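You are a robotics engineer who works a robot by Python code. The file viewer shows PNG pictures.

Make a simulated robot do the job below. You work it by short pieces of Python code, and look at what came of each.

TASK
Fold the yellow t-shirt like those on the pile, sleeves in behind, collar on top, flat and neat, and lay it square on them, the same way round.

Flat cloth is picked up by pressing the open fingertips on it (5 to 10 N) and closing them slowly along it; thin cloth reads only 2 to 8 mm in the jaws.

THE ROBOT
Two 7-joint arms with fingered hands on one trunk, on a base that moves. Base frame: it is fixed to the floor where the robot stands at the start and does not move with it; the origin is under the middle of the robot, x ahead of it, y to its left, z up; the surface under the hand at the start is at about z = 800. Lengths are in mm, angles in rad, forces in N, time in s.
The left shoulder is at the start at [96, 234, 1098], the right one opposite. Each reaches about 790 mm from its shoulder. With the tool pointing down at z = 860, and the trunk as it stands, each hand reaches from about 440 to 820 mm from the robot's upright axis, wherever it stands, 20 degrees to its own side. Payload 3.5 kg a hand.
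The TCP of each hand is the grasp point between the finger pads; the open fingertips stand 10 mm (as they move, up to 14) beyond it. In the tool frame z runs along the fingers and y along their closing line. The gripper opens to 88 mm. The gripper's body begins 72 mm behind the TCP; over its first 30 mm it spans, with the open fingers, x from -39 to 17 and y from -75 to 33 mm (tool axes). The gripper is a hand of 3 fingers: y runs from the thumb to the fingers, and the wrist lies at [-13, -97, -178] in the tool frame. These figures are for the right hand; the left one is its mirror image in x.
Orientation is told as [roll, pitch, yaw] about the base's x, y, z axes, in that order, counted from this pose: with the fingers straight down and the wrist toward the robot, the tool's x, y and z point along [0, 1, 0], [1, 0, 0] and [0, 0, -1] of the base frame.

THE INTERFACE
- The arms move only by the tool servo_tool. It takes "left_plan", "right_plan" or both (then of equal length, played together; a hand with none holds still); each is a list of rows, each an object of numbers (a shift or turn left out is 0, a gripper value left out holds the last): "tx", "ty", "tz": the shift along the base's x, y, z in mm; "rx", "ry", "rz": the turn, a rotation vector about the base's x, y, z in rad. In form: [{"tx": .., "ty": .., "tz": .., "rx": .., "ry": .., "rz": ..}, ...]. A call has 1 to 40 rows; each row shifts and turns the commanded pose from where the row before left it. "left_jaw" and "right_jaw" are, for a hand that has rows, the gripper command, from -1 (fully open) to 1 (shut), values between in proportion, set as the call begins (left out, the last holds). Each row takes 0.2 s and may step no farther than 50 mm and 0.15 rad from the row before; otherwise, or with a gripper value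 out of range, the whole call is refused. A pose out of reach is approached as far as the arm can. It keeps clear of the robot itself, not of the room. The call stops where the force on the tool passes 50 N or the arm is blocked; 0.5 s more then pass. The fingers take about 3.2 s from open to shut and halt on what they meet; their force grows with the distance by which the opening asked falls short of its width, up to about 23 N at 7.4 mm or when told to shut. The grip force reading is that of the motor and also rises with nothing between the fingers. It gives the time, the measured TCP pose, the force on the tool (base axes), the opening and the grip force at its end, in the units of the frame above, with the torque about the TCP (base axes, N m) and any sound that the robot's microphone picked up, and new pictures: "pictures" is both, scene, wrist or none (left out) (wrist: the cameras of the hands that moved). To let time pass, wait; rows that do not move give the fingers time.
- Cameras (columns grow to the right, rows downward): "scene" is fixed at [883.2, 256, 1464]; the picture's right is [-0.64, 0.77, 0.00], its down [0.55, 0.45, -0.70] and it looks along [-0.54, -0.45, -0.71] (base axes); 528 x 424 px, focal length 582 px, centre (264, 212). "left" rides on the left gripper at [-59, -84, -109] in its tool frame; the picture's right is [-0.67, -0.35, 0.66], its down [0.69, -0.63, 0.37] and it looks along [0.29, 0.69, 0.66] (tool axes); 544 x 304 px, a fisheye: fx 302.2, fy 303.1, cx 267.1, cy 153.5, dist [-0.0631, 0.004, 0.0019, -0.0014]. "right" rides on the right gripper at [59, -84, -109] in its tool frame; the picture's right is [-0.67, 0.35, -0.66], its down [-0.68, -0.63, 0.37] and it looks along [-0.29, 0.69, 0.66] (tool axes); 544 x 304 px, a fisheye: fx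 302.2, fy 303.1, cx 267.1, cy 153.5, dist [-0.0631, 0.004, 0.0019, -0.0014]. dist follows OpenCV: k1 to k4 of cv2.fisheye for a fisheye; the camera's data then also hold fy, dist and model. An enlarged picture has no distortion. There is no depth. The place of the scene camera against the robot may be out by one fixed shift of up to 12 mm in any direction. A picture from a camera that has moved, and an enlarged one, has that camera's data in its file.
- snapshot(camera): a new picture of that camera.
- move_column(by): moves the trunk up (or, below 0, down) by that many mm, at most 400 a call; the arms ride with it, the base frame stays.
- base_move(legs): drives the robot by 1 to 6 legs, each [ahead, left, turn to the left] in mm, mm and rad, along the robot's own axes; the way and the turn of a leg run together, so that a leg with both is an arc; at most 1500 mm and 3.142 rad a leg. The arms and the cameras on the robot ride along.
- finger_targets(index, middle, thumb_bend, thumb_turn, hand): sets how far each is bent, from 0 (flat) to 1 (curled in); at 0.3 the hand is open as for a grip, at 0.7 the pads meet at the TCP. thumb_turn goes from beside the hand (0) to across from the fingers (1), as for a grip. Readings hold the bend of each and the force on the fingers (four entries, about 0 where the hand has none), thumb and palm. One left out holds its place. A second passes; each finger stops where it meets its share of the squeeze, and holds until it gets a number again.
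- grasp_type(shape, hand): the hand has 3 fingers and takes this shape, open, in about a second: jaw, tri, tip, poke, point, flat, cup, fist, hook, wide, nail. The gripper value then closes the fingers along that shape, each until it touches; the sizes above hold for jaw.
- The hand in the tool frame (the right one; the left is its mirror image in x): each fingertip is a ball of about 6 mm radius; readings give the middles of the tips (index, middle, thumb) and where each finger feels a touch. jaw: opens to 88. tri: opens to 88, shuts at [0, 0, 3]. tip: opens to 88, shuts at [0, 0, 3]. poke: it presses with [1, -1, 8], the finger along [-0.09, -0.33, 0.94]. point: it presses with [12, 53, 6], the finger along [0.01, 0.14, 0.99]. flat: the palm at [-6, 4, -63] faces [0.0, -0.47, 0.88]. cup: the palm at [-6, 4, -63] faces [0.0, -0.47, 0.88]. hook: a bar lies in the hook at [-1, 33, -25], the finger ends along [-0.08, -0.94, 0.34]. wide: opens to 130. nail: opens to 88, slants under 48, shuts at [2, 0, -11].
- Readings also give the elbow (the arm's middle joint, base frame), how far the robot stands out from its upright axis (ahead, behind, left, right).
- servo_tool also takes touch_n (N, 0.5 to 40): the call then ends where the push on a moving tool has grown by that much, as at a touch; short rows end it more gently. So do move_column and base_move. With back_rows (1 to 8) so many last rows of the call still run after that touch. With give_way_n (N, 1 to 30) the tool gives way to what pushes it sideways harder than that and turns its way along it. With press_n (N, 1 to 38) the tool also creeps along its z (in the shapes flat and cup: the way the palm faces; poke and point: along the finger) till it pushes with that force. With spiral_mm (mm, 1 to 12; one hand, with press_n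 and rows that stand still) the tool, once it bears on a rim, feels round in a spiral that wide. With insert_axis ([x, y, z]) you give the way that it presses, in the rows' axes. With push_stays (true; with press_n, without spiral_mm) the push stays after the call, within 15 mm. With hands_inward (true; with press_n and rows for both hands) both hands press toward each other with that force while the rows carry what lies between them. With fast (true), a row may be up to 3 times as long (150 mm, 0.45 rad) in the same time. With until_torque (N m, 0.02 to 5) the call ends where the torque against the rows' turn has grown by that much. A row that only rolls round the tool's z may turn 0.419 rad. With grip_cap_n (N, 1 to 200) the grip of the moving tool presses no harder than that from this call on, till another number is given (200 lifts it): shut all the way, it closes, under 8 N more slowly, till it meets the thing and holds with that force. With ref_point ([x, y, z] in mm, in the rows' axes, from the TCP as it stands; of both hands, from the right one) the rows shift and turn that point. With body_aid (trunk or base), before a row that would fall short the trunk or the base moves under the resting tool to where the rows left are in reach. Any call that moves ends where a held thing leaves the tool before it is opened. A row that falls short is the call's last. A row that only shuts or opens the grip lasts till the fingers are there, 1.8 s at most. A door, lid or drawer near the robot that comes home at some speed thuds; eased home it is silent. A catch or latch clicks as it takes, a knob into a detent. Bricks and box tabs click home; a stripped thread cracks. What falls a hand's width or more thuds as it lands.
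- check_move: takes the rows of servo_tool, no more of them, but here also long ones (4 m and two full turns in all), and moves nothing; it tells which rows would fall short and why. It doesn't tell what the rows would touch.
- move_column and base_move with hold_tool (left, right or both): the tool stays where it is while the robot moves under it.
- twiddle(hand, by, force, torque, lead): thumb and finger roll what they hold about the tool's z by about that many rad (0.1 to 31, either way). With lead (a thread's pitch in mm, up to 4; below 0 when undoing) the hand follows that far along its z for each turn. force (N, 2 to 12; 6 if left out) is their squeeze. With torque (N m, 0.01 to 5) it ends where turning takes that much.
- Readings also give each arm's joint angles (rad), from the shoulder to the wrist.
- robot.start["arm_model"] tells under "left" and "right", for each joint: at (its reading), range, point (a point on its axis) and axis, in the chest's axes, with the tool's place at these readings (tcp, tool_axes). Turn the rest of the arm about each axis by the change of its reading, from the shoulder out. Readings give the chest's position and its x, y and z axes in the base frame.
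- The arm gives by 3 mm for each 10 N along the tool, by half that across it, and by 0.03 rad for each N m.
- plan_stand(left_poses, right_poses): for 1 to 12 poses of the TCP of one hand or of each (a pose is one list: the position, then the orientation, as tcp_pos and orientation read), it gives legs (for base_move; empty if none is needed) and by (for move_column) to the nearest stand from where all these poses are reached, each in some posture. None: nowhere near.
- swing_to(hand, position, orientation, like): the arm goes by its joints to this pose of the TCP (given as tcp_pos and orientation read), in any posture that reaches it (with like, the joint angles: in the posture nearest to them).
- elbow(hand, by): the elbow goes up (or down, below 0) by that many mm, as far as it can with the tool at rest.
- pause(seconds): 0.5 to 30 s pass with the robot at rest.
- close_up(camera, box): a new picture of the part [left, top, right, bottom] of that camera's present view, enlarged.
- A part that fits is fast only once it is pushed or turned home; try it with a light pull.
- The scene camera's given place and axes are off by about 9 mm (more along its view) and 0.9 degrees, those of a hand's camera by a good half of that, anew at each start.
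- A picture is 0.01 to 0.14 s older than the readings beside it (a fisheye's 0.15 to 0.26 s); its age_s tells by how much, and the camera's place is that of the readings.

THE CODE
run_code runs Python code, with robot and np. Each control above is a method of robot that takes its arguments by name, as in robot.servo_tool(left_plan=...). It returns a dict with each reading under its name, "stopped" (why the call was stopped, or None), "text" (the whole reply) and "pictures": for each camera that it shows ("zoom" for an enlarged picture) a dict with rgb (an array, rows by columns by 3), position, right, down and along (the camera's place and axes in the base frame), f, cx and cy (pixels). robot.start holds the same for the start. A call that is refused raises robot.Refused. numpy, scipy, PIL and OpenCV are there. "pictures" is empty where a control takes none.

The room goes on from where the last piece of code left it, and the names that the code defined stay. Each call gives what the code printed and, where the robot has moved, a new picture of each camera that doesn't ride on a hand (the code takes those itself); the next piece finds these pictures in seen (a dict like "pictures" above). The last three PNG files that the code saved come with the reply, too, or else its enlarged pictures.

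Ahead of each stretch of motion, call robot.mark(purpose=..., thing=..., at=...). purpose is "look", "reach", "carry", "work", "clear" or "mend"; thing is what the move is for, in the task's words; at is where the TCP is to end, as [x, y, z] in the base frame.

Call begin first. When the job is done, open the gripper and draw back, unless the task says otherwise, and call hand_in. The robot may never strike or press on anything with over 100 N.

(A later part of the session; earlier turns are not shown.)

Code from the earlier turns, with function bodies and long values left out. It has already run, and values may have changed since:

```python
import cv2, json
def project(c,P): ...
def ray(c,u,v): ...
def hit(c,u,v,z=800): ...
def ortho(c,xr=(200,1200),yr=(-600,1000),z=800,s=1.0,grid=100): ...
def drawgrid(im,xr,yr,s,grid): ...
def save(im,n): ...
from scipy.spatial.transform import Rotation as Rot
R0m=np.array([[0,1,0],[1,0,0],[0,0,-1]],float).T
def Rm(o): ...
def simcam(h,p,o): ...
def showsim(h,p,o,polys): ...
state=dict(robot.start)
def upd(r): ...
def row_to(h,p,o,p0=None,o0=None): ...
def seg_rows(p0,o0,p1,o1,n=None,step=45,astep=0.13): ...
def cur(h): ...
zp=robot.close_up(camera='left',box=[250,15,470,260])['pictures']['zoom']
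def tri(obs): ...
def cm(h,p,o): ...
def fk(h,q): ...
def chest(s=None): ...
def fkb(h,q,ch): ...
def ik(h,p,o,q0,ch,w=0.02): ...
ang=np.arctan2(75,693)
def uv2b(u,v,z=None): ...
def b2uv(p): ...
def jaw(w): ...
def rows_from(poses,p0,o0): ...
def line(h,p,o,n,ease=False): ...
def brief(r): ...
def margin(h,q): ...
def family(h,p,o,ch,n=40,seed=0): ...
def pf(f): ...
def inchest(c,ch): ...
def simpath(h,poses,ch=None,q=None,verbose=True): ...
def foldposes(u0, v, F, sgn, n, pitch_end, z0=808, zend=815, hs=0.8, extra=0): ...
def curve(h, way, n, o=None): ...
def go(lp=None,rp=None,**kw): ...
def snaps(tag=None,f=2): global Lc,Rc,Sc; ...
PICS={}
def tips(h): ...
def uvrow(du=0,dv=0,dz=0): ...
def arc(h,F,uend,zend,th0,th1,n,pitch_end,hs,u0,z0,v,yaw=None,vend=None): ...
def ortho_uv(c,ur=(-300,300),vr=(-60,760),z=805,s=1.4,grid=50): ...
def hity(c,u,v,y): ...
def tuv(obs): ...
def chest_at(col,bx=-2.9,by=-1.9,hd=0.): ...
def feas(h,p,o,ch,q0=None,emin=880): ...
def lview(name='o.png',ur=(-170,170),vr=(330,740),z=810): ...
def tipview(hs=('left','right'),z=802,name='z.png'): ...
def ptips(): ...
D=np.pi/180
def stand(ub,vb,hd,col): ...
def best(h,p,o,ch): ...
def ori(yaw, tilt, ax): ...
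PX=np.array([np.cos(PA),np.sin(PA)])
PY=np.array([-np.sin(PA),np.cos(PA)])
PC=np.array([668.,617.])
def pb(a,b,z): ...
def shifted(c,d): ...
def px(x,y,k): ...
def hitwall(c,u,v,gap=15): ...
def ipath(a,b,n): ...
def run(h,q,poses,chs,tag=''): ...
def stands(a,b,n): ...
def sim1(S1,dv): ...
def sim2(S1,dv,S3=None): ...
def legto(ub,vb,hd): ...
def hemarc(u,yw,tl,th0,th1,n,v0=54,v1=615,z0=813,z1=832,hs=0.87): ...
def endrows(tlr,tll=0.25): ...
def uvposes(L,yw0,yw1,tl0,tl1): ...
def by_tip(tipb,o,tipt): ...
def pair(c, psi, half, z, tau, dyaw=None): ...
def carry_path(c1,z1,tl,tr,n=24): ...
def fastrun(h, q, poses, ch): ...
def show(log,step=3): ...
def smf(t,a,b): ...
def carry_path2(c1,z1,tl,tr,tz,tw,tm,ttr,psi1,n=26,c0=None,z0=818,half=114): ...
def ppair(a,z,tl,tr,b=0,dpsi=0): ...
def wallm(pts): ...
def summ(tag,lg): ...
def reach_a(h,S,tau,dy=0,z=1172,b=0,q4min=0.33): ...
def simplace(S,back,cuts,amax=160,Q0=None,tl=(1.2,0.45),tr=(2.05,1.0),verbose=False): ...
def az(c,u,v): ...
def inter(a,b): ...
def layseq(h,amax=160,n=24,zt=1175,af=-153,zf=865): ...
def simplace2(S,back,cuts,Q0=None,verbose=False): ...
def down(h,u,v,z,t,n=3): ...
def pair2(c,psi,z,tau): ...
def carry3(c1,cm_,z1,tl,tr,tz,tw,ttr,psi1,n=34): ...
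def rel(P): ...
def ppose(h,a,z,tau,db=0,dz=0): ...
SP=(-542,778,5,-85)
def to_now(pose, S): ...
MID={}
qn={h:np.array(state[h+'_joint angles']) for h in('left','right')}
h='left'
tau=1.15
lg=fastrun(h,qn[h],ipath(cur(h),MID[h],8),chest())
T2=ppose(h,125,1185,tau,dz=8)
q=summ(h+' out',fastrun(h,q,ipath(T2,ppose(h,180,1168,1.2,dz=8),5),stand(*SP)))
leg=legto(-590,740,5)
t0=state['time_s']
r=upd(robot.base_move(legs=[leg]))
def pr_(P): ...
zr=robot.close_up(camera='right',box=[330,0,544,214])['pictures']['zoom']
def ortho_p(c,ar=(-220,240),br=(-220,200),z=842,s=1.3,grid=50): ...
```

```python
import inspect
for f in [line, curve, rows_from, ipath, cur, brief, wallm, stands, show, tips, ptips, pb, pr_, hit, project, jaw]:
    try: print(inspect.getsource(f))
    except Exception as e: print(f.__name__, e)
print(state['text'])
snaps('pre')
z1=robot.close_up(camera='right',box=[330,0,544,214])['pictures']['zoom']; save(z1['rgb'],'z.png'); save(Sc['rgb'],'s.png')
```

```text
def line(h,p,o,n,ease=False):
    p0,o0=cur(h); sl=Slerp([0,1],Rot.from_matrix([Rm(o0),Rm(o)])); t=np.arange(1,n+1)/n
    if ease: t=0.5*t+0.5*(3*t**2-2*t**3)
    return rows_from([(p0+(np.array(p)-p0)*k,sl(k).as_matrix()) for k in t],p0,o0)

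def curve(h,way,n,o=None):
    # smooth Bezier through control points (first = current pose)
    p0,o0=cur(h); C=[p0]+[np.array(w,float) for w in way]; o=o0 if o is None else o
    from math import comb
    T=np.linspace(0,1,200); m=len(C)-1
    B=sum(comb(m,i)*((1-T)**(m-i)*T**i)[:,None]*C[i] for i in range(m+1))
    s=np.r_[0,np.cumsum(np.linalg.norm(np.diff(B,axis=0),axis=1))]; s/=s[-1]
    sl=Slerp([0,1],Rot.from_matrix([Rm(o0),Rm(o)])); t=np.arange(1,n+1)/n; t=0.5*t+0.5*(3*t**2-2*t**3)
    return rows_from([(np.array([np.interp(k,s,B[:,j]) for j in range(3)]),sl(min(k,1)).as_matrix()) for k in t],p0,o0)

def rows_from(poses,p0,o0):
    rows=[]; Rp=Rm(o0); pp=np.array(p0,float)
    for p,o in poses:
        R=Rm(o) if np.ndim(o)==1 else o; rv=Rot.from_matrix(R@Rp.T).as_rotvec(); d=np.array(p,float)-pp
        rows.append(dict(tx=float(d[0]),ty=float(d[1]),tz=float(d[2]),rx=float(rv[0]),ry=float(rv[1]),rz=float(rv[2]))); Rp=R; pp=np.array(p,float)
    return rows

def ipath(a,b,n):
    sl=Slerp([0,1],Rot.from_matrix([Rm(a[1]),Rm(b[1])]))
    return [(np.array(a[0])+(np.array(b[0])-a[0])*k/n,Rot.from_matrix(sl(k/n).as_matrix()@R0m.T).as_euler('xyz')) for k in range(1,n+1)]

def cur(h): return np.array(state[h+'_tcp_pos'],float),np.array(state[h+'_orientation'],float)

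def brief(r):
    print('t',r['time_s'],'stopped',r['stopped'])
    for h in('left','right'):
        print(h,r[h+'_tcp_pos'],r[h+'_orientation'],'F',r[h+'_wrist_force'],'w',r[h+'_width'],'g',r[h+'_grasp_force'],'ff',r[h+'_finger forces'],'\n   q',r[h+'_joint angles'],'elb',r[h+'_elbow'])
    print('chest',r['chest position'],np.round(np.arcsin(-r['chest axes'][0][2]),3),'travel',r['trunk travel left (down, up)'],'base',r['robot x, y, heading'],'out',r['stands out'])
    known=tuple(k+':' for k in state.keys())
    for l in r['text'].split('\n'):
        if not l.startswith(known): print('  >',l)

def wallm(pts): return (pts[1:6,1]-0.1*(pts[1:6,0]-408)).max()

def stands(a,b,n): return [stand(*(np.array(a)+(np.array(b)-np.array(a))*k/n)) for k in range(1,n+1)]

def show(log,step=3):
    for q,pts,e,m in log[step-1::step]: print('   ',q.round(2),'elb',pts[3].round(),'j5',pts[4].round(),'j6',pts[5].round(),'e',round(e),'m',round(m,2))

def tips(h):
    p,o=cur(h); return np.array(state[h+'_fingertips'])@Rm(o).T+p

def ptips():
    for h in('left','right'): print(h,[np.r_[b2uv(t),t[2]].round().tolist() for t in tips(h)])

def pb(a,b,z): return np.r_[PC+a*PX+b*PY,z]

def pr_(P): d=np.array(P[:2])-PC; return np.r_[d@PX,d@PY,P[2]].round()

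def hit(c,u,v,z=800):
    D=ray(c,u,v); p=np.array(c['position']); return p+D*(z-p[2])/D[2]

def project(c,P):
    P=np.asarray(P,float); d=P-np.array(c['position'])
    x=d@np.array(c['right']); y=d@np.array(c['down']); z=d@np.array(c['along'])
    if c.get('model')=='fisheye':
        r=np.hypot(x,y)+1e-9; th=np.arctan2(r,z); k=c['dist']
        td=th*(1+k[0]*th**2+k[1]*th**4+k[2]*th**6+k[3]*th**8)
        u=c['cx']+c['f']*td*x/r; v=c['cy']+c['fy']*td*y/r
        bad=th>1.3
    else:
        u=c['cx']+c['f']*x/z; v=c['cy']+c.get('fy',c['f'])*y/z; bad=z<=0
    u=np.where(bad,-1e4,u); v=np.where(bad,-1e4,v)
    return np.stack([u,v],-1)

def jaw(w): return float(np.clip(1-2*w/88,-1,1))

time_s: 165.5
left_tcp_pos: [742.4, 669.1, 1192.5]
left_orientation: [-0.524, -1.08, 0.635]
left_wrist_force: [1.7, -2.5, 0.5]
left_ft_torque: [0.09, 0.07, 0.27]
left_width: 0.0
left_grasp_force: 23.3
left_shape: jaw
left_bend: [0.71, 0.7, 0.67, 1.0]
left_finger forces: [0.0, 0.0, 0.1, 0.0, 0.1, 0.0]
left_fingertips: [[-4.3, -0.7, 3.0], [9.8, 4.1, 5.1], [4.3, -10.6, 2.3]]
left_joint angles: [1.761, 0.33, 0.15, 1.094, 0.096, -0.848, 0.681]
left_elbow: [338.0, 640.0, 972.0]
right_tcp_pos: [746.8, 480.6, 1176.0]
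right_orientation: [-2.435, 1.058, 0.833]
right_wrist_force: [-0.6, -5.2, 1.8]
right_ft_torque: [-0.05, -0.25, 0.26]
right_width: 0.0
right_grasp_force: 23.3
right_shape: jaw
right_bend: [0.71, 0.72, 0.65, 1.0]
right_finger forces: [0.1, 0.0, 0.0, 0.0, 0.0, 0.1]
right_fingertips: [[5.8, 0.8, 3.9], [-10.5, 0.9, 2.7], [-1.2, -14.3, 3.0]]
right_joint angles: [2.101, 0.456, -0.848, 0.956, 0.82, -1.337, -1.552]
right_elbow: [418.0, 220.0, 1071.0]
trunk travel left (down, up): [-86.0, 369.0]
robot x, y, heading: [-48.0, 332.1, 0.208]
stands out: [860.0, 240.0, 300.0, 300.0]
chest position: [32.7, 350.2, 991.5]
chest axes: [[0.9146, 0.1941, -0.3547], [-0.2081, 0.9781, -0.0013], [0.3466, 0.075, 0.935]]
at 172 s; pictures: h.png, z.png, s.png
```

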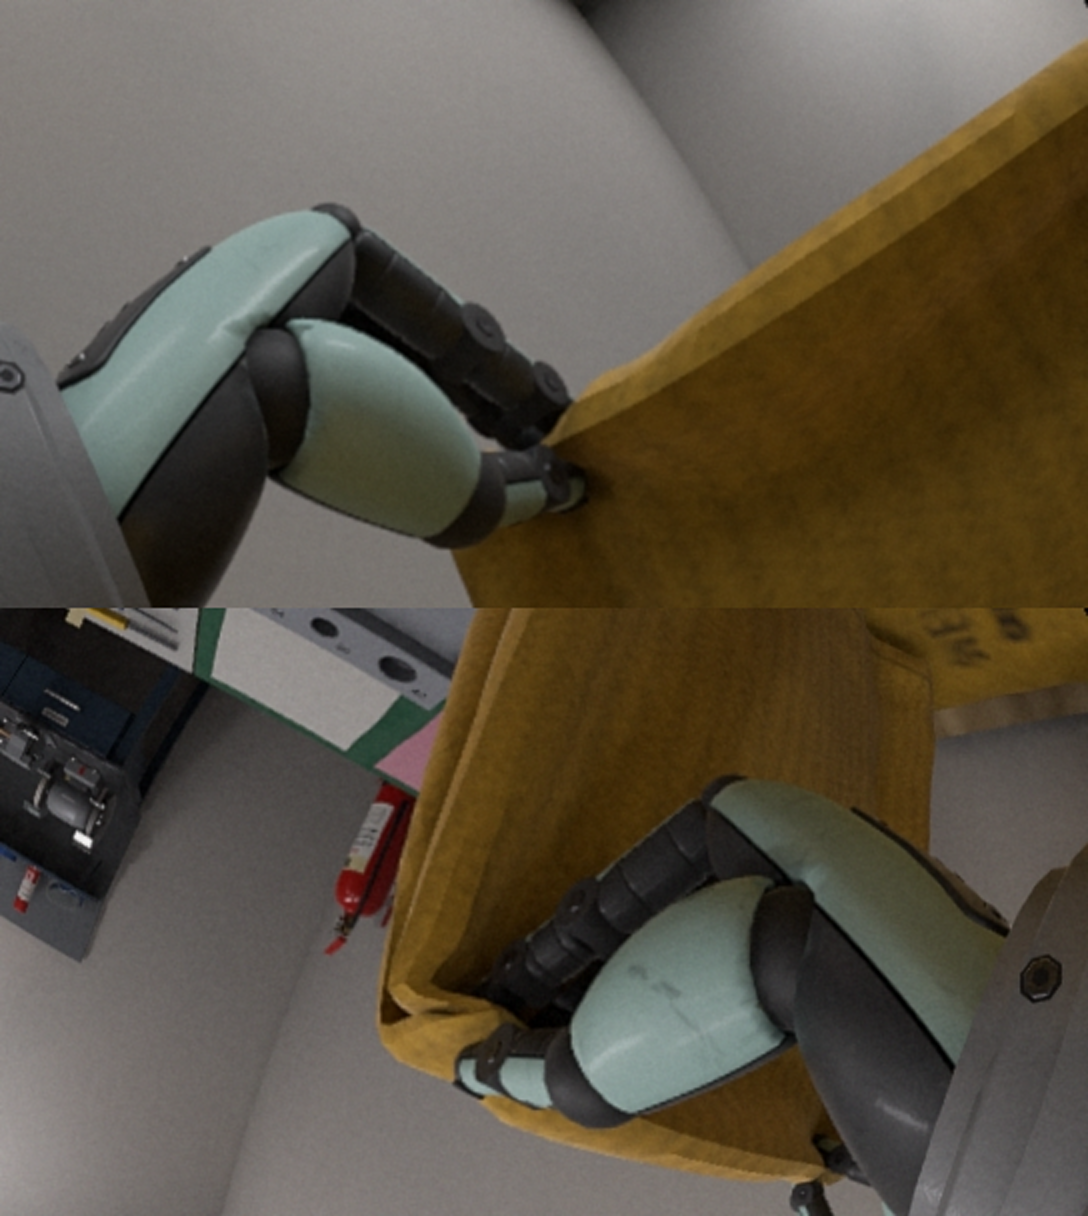

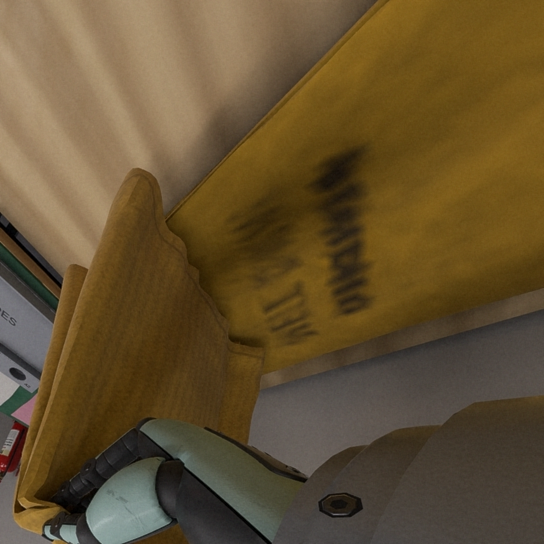

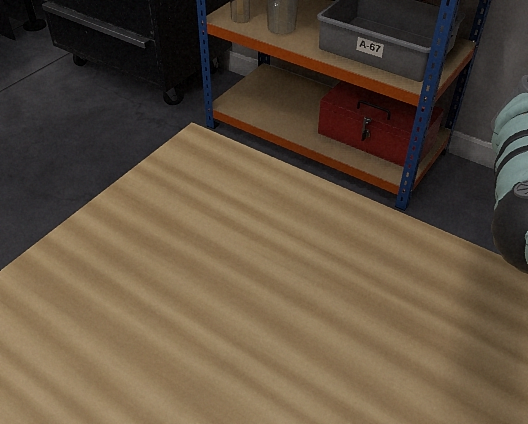

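```python
def lay2(h,amax=178,n=24,zt=1168,af=-147,zf=864,db0=10,db1=-4,dz0=8):
    S=[]
    for t in np.linspace(0,1,n+1):
        tau=np.interp(t,[0,0.08,0.25,0.45,0.7,1],[1.2,1.0,0.55,0.2,0.2,0.4]) if h=='left' else np.interp(t,[0,0.1,0.5,1],[2.05,1.85,1.35,1.0])
        S.append(ppose(h,amax+(af-amax)*t,zt+(zf-zt)*t,tau,db=db0+(db1-db0)*t,dz=dz0*max(0,1-3*t)))
    return S
def simall(SP,back,cut,**kw):
    for h in('left','right'):
        q=np.array(state[h+'_joint angles']); ch=stand(*SP)
        Pp,R,_=fkb(h,q,ch); P0=(Pp,Rot.from_matrix(R@R0m.T).as_euler('xyz')); print(h,'after leg',pr_(Pp))
        seq=lay2(h,**kw); q=summ(h+' out',fastrun(h,q,ipath(P0,seq[0],8),ch))
        lg=fastrun(h,q,seq[1:cut+1],ch); q=summ(h+' lay0',lg)
        Sx=np.array(SP,float)
        for b in back:
            S2=Sx+np.array(b); q=summ(h+'  base',fastrun(h,q,[seq[cut]]*5,stands(Sx,S2,5))); Sx=S2
        lg=fastrun(h,q,seq[cut+1:],stand(*Sx)); q=summ(h+' lay1',lg)
simall(SP,[(-60,-55,2,0),(0,0,0,130)],14)
print(legto(*SP[:3]))
print(stand(-597.7,736.7,5.7,-85),chest())
```

```text
left after leg [ 130.   80. 1199.]
  left out e0 m0.67 wall686 zmin975 q[ 1.9  0.4  0.1  0.7 -0.1 -0.5  0.7] elb[ 397.  683. 1005.] sh[ 98. 635. 996.]
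  left lay0 e0 m0.44 wall690 zmin904 q[ 1.6  0.   0.5  1.6  0.5 -2.3  0.8] elb[386. 620. 904.] sh[ 97. 637. 992.]
  left  base e0 m0.49 wall674 zmin909 q[ 1.7  0.3  0.4  1.1  0.5 -2.   0.7] elb[329. 627. 945.] sh[ 35. 578. 993.]
  left  base e0 m0.65 wall674 zmin963 q[ 1.4  0.2  0.2  0.7  0.4 -1.3  0.5] elb[ 255.  633. 1066.] sh[ -29.  565. 1146.]
  left lay1 e0 m0.49 wall676 zmin874 q[ 0.6  0.1  0.2  1.7  0.4 -1.2  0.5] elb[106. 613. 874.] sh[ -40.  567. 1135.]
right after leg [ 122. -109. 1183.]
  right out e0 m0.47 wall477 zmin1070 q[ 2.2  0.3 -1.   0.5  0.6 -0.9 -1.7] elb[ 451.  311. 1073.] sh[ 187.  180. 1002.]
  right lay0 e0 m0.63 wall477 zmin987 q[ 1.8  0.4 -0.7  1.5  1.6 -2.2 -0.9] elb[484. 240. 987.] sh[188. 178. 996.]
  right  base e0 m0.70 wall476 zmin988 q[ 1.9  0.3 -0.7  1.   1.3 -1.9 -1.2] elb[ 418.  246. 1007.] sh[141. 124. 998.]
  right  base e0 m0.50 wall476 zmin1026 q[ 1.6  0.1 -0.9  0.6  1.1 -1.3 -1.5] elb[ 338.  261. 1115.] sh[  79.  108. 1150.]
  right lay1 e0 m0.52 wall475 zmin1014 q[ 1.3  0.2 -0.9  1.2  1.2 -1.7 -1.1] elb[ 333.  205. 1017.] sh[  78.  106. 1144.]
[59.32707134926617, 35.917453663510805, -0.012928019522760403]
(array([ 33.26262082, 349.20221507, 992.11494304]), array([[ 0.91579055, -0.20580797,  0.34492136],
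       [ 0.1926001 ,  0.9785924 ,  0.07254048],
       [-0.35246683,  0.        ,  0.93582431]])) (array([ 32.7, 350.2, 991.5]), array([[ 0.9146, -0.2081,  0.3466],
       [ 0.1941,  0.9781,  0.075 ],
       [-0.3547, -0.0013,  0.935 ]]))
at 172 s; pictures: none, as the robot has not moved
```

```python
robot.mark(purpose='carry',thing='folded yellow t-shirt',at=[float(x) for x in pb(178,0,1168)])
r=upd(robot.base_move(legs=[legto(*SP[:3])])); brief(r)
for h in('left','right'): print(h,pr_(cur(h)[0]))
x,y,th=state['robot x, y, heading']; print(b2uv([x,y]),(th-ang)/D)
snaps('leg')
z1=robot.close_up(camera='right',box=[330,0,544,214])['pictures']['zoom']; save(z1['rgb'],'z.png')
```

```text
t 173.3 stopped None
left [796.4, 704.3, 1193.9] [-0.522, -1.082, 0.623] F [1.7, -1.5, 0.8] w 0.0 g 23.3 ff [0.0, 0.1, 0.1, 0.0, 0.1, 0.1] 
   q [1.761, 0.33, 0.15, 1.098, 0.096, -0.85, 0.681] elb [392.0, 682.0, 973.0]
right [798.5, 515.9, 1177.1] [-2.435, 1.056, 0.822] F [-1.9, -4.3, 2.2] w 0.0 g 23.1 ff [0.0, 0.0, 0.0, 0.0, 0.0, 0.0] 
   q [2.101, 0.457, -0.848, 0.96, 0.82, -1.34, -1.552] elb [468.0, 261.0, 1071.0]
chest [83.6, 394.8, 991.6] 0.362 travel [-86.0, 369.0] base [2.0, 379.3, 0.198] out [850.0, 250.0, 300.0, 300.0]
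left [ 132.   81. 1194.]
right [ 126. -107. 1177.]
[-542.91633504  778.2340221 ] 5.167763160986081
at 175 s; pictures: scene, h.png, z.png
```

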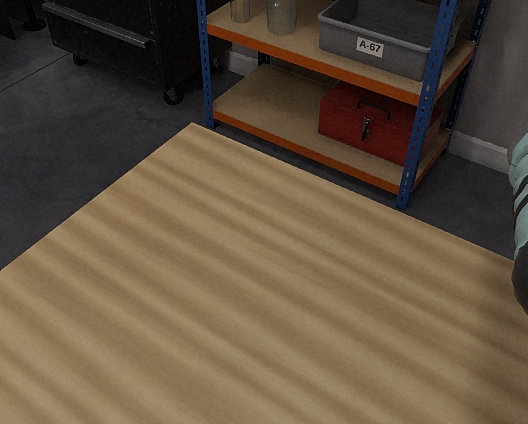

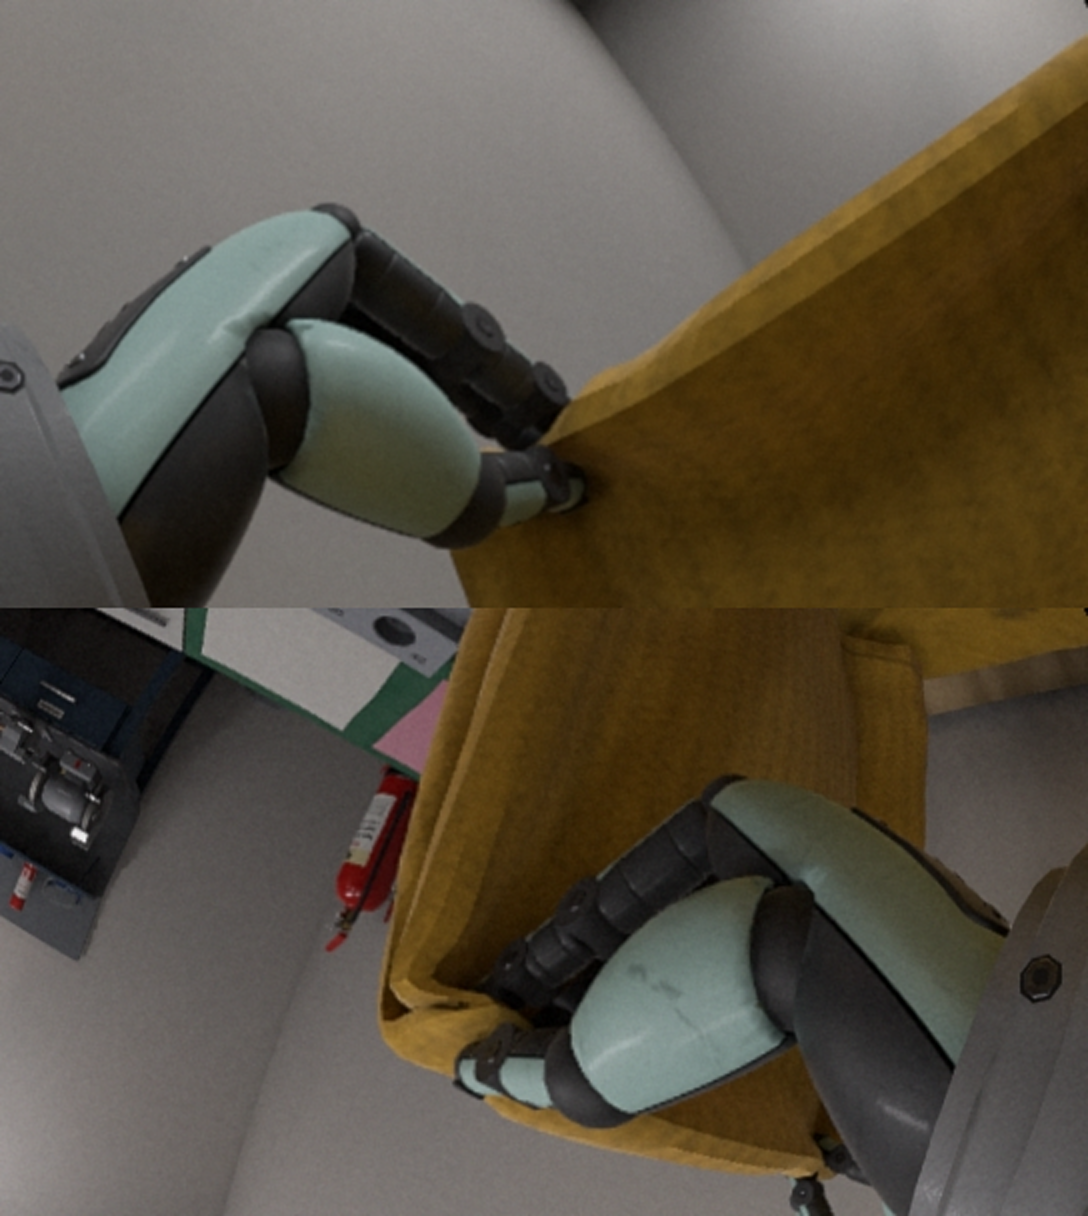

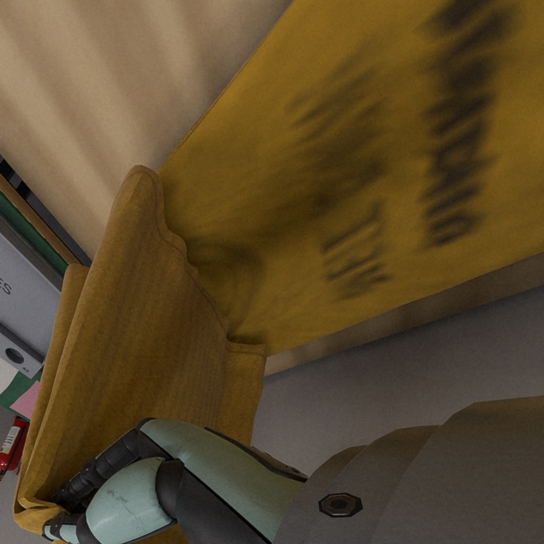

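```python
for nm,(u,v) in dict(hemR=(140,167),hemR2=(158,175),hemR3=(167,228),hemM=(188,258),hemL0=(228,338),hemL=(266,347),colR=(72,266)).items():
    print(nm,[pr_(hit(z1,u,v,z)).tolist() for z in (860,875,890)])
for nm,(u,v) in dict(pR1=(160,170),pR2=(293,0),pL1=(268,357),pL2=(543,252)).items():
    print(nm,pr_(hit(z1,u,v,843)))
print(pr_(z1['position']))
save(ortho_p(z1,z=843,s=2),'o.png')
```

```text
hemR [[125.0, -162.0, 860.0], [120.0, -163.0, 875.0], [114.0, -165.0, 890.0]]
hemR2 [[117.0, -146.0, 860.0], [111.0, -148.0, 875.0], [106.0, -150.0, 890.0]]
hemR3 [[129.0, -108.0, 860.0], [124.0, -112.0, 875.0], [118.0, -116.0, 890.0]]
hemM [[126.0, -70.0, 860.0], [120.0, -75.0, 875.0], [114.0, -81.0, 890.0]]
hemL0 [[128.0, 53.0, 860.0], [122.0, 42.0, 875.0], [116.0, 31.0, 890.0]]
hemL [[95.0, 93.0, 860.0], [91.0, 80.0, 875.0], [87.0, 68.0, 890.0]]
colR [[239.0, -160.0, 860.0], [228.0, -162.0, 875.0], [217.0, -163.0, 890.0]]
pR1 [ 119. -145.  843.]
pR2 [  28. -145.  843.]
pL1 [103. 128. 843.]
pL2 [-77. 119. 843.]
[   3. -192. 1191.]
at 175 s; pictures: o.png
```

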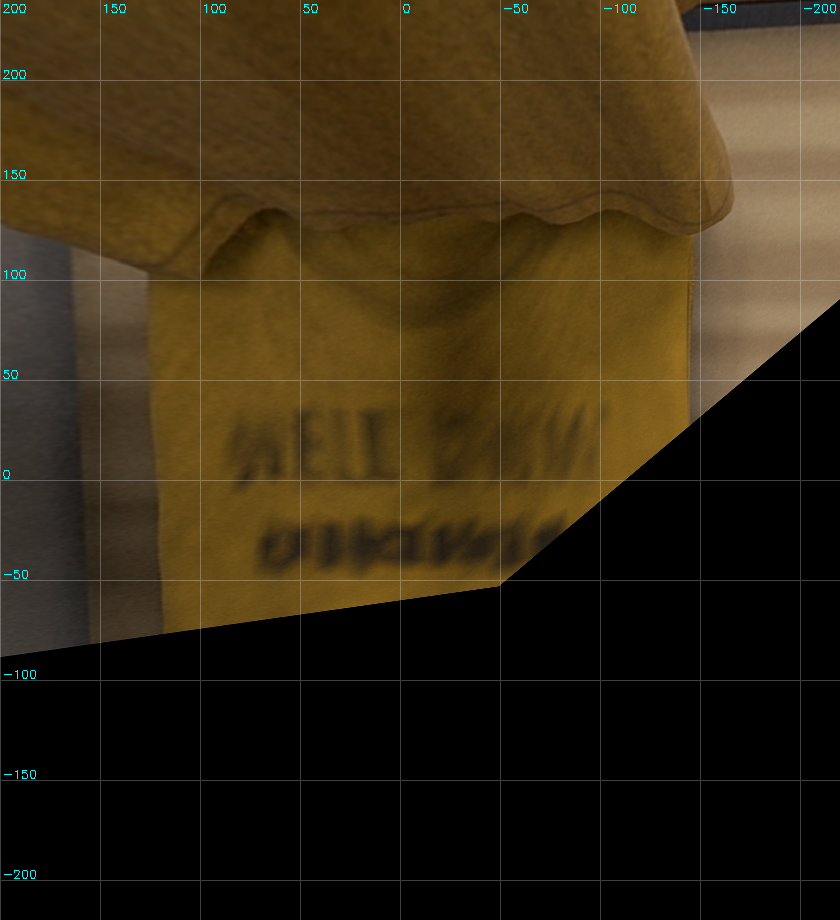

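```python
print(list(PICS.keys()))
save(zp['rgb'],'a.png')
save(ortho_p(zp,ar=(-220,450),br=(-350,250),z=800,s=1.3),'o.png')
z2=robot.close_up(camera='right',box=[130,0,430,200])['pictures']['zoom']; save(z2['rgb'],'z.png')
```

```text
['pre1', 'press1', 'pinch1', 'apex1', 'end1', 'rel1', 'after1', 'prestroke', 'touch', 'stroke1', 'stroke2', 'stroke3', 'pre2', 'press2', 'pinch2', 'apex2', 'end2', 'rel2', 'after2', 'pre3', 'press3', 'pinch3', 'lift3', 'over3', 'end3', 'rel3', 'behind', 'push1', 'push2', 'above3', 'pre4', 'press4', 'pinch4', 'lift4', 'hang', 'atpile', 'pre', 'leg']
at 178 s; pictures: a.png, o.png, z.png
```

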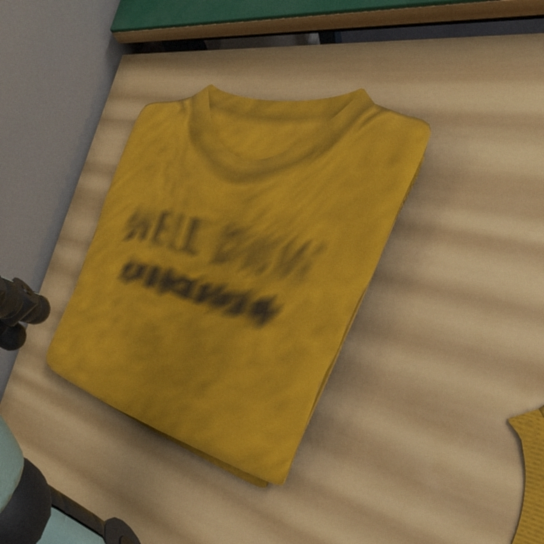

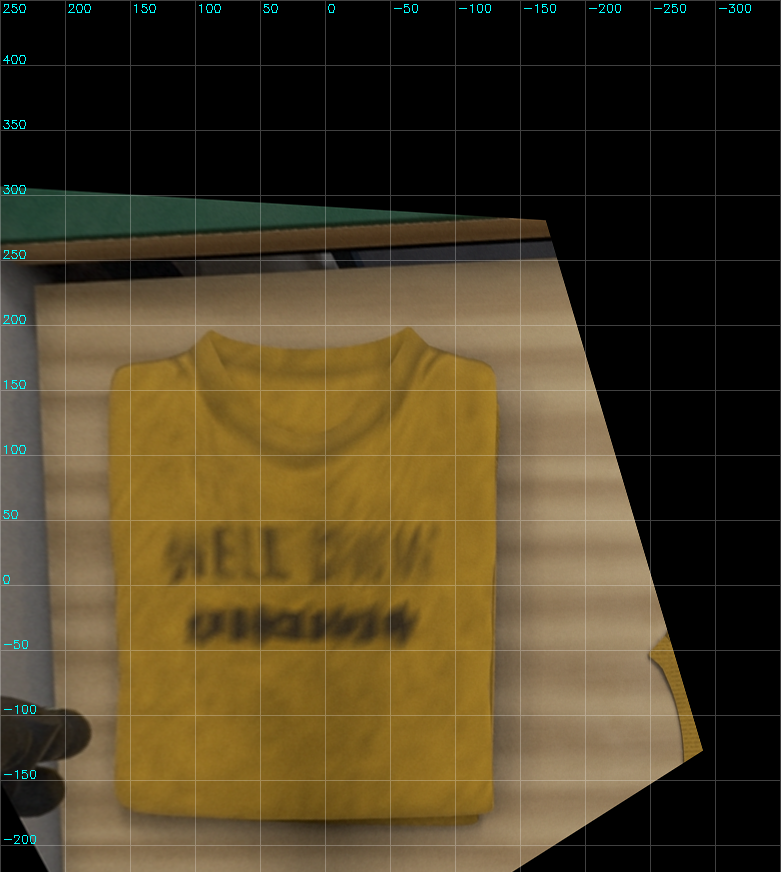

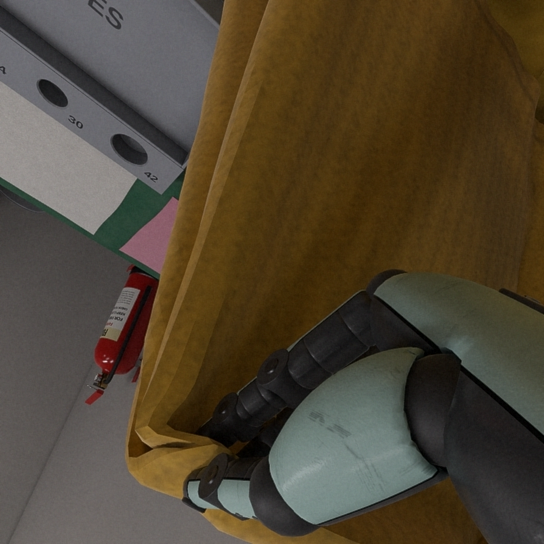

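```python
z3=robot.close_up(camera='right',box=[260,0,420,100])['pictures']['zoom']; save(z3['rgb'],'z.png')
print(pr_(zp['position']))
for z in (760,800,830,860,890,920):
    print(z,[pr_(hit(zp,u,v,z)).tolist() for u,v in ((113,31),(400,7))],[pr_(hit(z1,u,v,z)).tolist() for u,v in ((0,228),(48,280))])
save(cv2.resize(z1['rgb'][130:480,0:200],None,fx=3,fy=3,interpolation=cv2.INTER_CUBIC),'c.png')
```

```text
[ -95. -185. 1296.]
760 [[292.0, 288.0, 760.0], [310.0, -59.0, 760.0]] [[365.0, -271.0, 760.0], [366.0, -170.0, 760.0]]
800 [[263.0, 253.0, 800.0], [280.0, -68.0, 800.0]] [[331.0, -264.0, 800.0], [332.0, -172.0, 800.0]]
830 [[242.0, 227.0, 830.0], [257.0, -75.0, 830.0]] [[306.0, -258.0, 830.0], [307.0, -174.0, 830.0]]
860 [[220.0, 200.0, 860.0], [234.0, -82.0, 860.0]] [[281.0, -253.0, 860.0], [281.0, -175.0, 860.0]]
890 [[198.0, 174.0, 890.0], [212.0, -90.0, 890.0]] [[256.0, -247.0, 890.0], [256.0, -177.0, 890.0]]
920 [[177.0, 147.0, 920.0], [189.0, -97.0, 920.0]] [[230.0, -242.0, 920.0], [231.0, -178.0, 920.0]]
at 181 s; pictures: z.png, c.png
```

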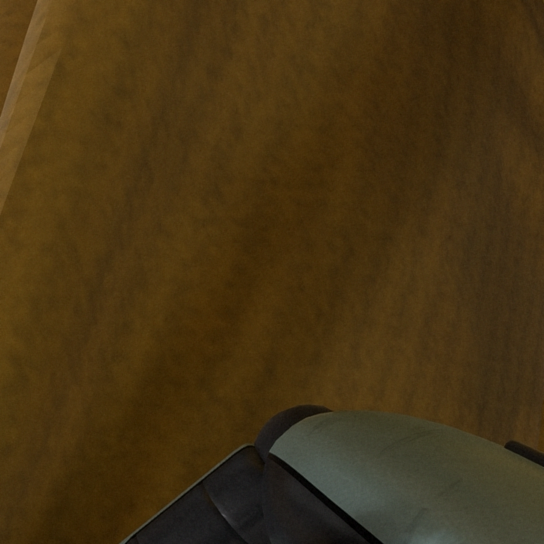

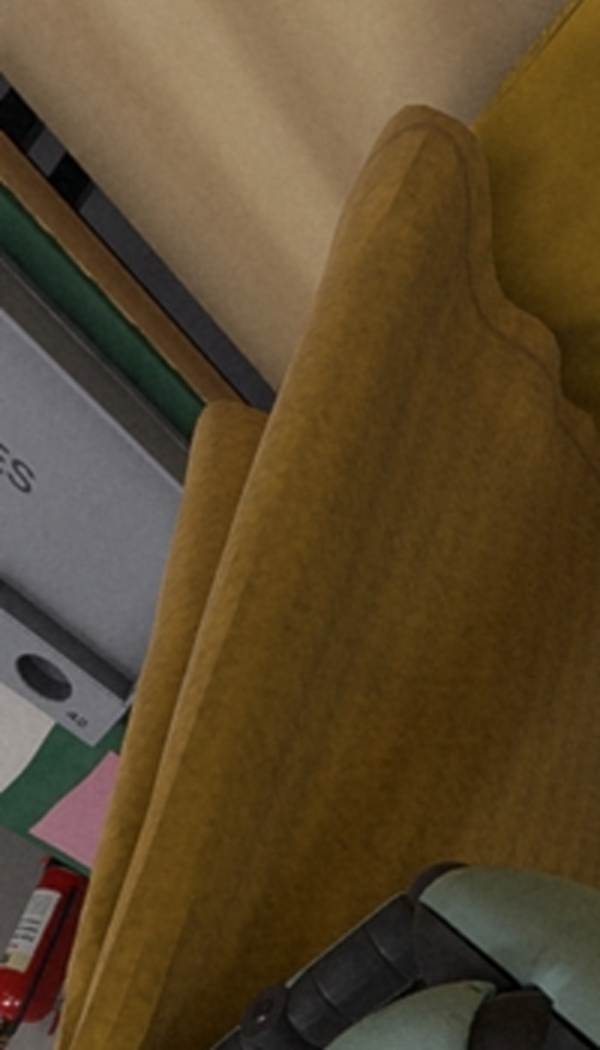

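```python
def rows_to(h,poses): return rows_from(poses,*cur(h))
for a in (180,190,200,210):
    for tr in (2.05,1.95):
        PL=ppose('left',a,1166,1.2,db=13,dz=8); PR=ppose('right',a,1166,tr,db=13,dz=8)
        c=robot.check_move(left_plan=line('left',*PL,6),right_plan=line('right',*PR,6))['text']
        print(a,tr,c[:300].replace('\n',' | '))
    for h,P in(('left',PL),('right',PR)):
        summ(h,fastrun(h,state[h+'_joint angles'],ipath(cur(h),P,6),chest()))
```

```text
180 2.05 every row is in reach | left fingertips at the last pose, as now bent (base frame): [[849.0, 720.0, 1173.0], [852.0, 735.0, 1173.0], [845.0, 727.0, 1161.0]] | right fingertips at the last pose, as now bent (base frame): [[853.0, 529.0, 1157.0], [850.0, 545.0, 1162.0], [846.0, 531.0, 1171.0]]
180 1.95 right hand would fall short: row 6 (row 6: the arm is stretched; short by 3.0 mm and 0.0 rad; no clear posture reaches the last pose from here; it does with the base 100.0 mm ahead and 0.0 to the left; with body_aid the robot looks for a place from which the rows are in reach) | left fingertips at the
  left e0 m0.63 wall686 zmin976 q[ 1.9  0.4  0.1  0.7 -0.1 -0.4  0.7] elb[ 395.  683. 1010.] sh[ 97. 635. 996.]
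  right e3 m0.13 wall478 zmin1071 q[ 2.3  0.2 -0.9  0.2  0.8 -0.8 -1.9] elb[ 426.  342. 1093.] sh[ 187.  180. 1003.]
190 2.05 right hand would fall short: row 6 (row 6: the arm is stretched; short by 6.0 mm and 0.0 rad; no clear posture reaches the last pose from here; it does with the base 100.0 mm ahead and 0.0 to the left; with body_aid the robot looks for a place from which the rows are in reach) | left fingertips at the
190 1.95 right hand would fall short: row 5, 6 (row 5: the arm is stretched; short by 3.0 mm and 0.0 rad; no clear posture reaches the last pose from here; it does with the base 100.0 mm ahead and 0.0 to the left; with body_aid the robot looks for a place from which the rows are in reach) | left fingertips at 
  left e0 m0.46 wall685 zmin978 q[ 1.9  0.4  0.1  0.5 -0.2 -0.3  0.8] elb[ 394.  678. 1033.] sh[ 97. 634. 997.]
  right e20 m0.16 wall476 zmin1072 q[ 2.2  0.2 -1.   0.2  0.8 -0.8 -1.9] elb[ 396.  375. 1104.] sh[ 186.  180. 1005.]
200 2.05 left hand would fall short: row 6 (row 6: the arm is stretched; short by 4.0 mm and 0.0 rad; the last pose is in reach with the trunk moved by -50.0 mm; with body_aid the robot looks for a place from which the rows are in reach) | right hand would fall short: row 5, 6 (row 5: the arm is stretched; sho
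200 1.95 left hand would fall short: row 6 (row 6: the arm is stretched; short by 4.0 mm and 0.0 rad; the last pose is in reach with the trunk moved by -50.0 mm; with body_aid the robot looks for a place from which the rows are in reach) | right hand would fall short: row 5, 6 (row 5: the arm is stretched; sho
  left e3 m0.18 wall685 zmin979 q[ 2.1  0.4  0.2  0.2 -0.6 -0.2  1. ] elb[ 389.  670. 1070.] sh[  97.  634. 1000.]
  right e48 m0.23 wall474 zmin1069 q[ 2.2  0.2 -1.1  0.3  0.9 -0.8 -1.8] elb[ 468.  270. 1069.] sh[ 187.  180. 1001.]
210 2.05 left hand would fall short: row 6 (row 6: the arm is stretched; short by 15.0 mm and 0.0 rad; no clear posture reaches the last pose from here; it does with the base 100.0 mm ahead and 0.0 to the left; with body_aid the robot looks for a place from which the rows are in reach) | right hand would fall 
210 1.95 left hand would fall short: row 6 (row 6: the arm is stretched; short by 15.0 mm and 0.0 rad; no clear posture reaches the last pose from here; it does with the base 100.0 mm ahead and 0.0 to the left; with body_aid the robot looks for a place from which the rows are in reach) | right hand would fall 
  left e12 m0.17 wall684 zmin981 q[ 2.1  0.4  0.3  0.2 -0.7 -0.1  1. ] elb[ 387.  669. 1078.] sh[  97.  634. 1000.]
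  right e55 m0.07 wall472 zmin1073 q[ 2.3  0.2 -1.2  0.1  1.  -0.7 -1.9] elb[ 464.  274. 1077.] sh[ 187.  180. 1002.]
at 185 s; pictures: scene
```

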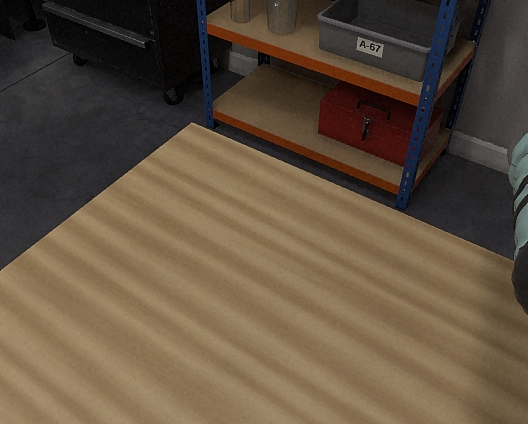

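```python
PL=ppose('left',189,1166,1.2,db=12,dz=8); PR=ppose('right',175,1166,2.05,db=14,dz=8)
r=go(line('left',*PL,6,True),line('right',*PR,6,True))
for h in('left','right'): print(h,pr_(cur(h)[0]))
z1=robot.close_up(camera='right',box=[330,0,544,214])['pictures']['zoom']; save(z1['rgb'],'z.png')
save(ortho_p(z1,z=845,s=2,ar=(-100,300)),'o.png')
```

```text
t 187.1 stopped None
left [854.8, 724.1, 1173.2] [-0.592, -1.122, 0.689] F [2.2, -2.2, 0.1] w 0.0 g 22.6 ff [0.0, 0.0, 0.1, 0.1, 0.1, 0.1] 
   q [1.911, 0.368, 0.127, 0.592, -0.166, -0.389, 0.738] elb [393.0, 679.0, 1022.0]
right [844.7, 534.1, 1157.6] [-2.562, 0.986, 0.709] F [-1.3, -5.6, 2.4] w 0.0 g 23.3 ff [0.0, 0.0, 0.0, 0.0, 0.0, 0.1] 
   q [2.149, 0.316, -0.946, 0.574, 0.635, -0.955, -1.651] elb [451.0, 304.0, 1071.0]
chest [83.8, 395.0, 991.5] 0.363 travel [-86.0, 369.0] base [1.8, 379.2, 0.198] out [920.0, 250.0, 300.0, 300.0]
left [ 192.   98. 1173.]
right [ 173.  -91. 1158.]
at 187 s; pictures: scene, z.png, o.png
```

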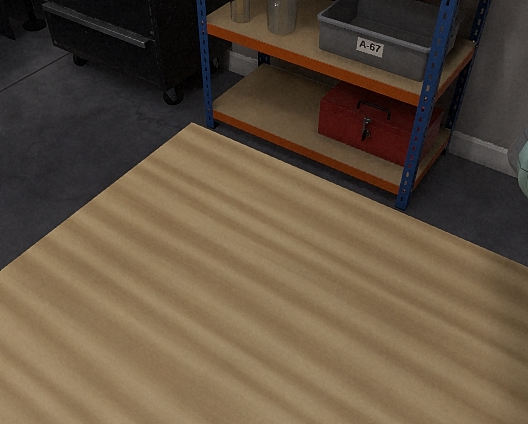

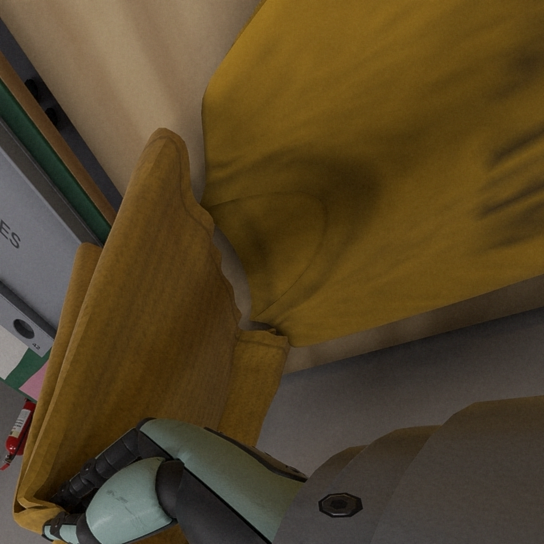

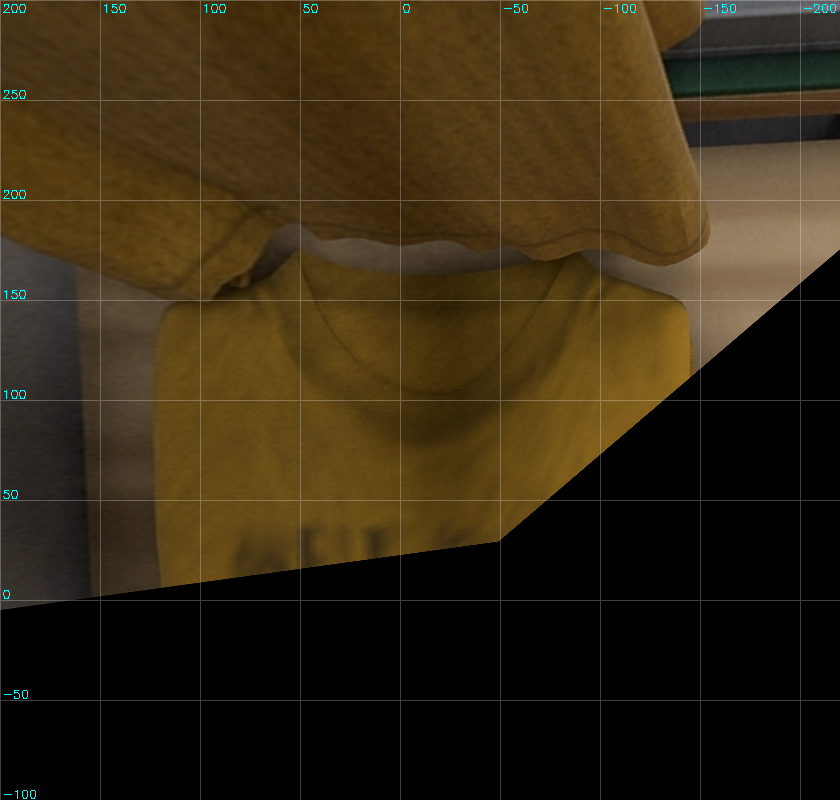

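```python
from scipy.interpolate import PchipInterpolator as PI
def laypose(h,a,z,dbf=-7):
    t=np.clip((180-a)/327,0,1)
    tau=np.interp(t,[0,0.08,0.25,0.45,0.7,1],[1.2,1.0,0.55,0.2,0.2,0.4]) if h=='left' else np.interp(t,[0,0.1,0.5,1],[2.05,1.85,1.35,1.0])
    s=1 if h=='left' else -1; k=max(0,1-t/0.33)
    return ppose(h,a+s*6.5*k,z,tau,db=np.interp(t,[0,0.05,0.15,0.9,1],[13,16,15,dbf,dbf]),dz=8*k)
way=[(181,1158),(178,1149),(171,1141),(162,1134),(152,1128),(141,1121),(130,1113),(118,1103),(106,1092),(94,1080),(82,1068),(70,1056)]
SL=[laypose('left',*w) for w in way]; SR=[laypose('right',*w) for w in way]
for h,S in(('left',SL),('right',SR)): summ(h,fastrun(h,state[h+'_joint angles'],S,chest()))
robot.mark(purpose='carry',thing='folded yellow t-shirt',at=[float(x) for x in pb(-147,-9,864)])
r=go(rows_to('left',SL),rows_to('right',SR))
for h in('left','right'): print(h,pr_(cur(h)[0]))
snaps('lay1')
z1=robot.close_up(camera='right',box=[330,0,544,214])['pictures']['zoom']; save(z1['rgb'],'z.png')
save(ortho_p(z1,z=845,s=2,ar=(-100,300)),'o.png')
```

```text
left e0 m0.55 wall693 zmin963 q[ 1.8  0.3  0.3  1.2  0.4 -1.8  0.7] elb[396. 666. 963.] sh[ 97. 636. 993.]
  right e0 m0.54 wall484 zmin1018 q[ 1.9  0.4 -0.7  1.2  1.2 -1.8 -1.3] elb[ 479.  258. 1018.] sh[188. 179. 997.]
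t 191.3 stopped None
left [737.5, 715.7, 1057.0] [-0.108, -0.386, 0.332] F [0.0, -1.9, 0.3] w 0.0 g 23.5 ff [0.0, 0.0, 0.0, 0.0, 0.0, 0.1] 
   q [1.761, 0.241, 0.342, 1.182, 0.428, -1.834, 0.714] elb [394.0, 662.0, 965.0]
right [737.5, 525.2, 1055.2] [-1.531, 1.218, 1.66] F [-1.3, -3.3, 3.1] w 0.0 g 23.1 ff [0.0, 0.1, 0.0, 0.1, 0.0, 0.0] 
   q [1.922, 0.428, -0.728, 1.237, 1.162, -1.834, -1.278] elb [478.0, 255.0, 1017.0]
chest [83.4, 394.8, 991.6] 0.362 travel [-86.0, 369.0] base [1.8, 379.2, 0.198] out [810.0, 250.0, 300.0, 300.0]
left [  74.   95. 1057.]
right [  65.  -95. 1055.]
at 193 s; pictures: scene, h.png, z.png, o.png
```

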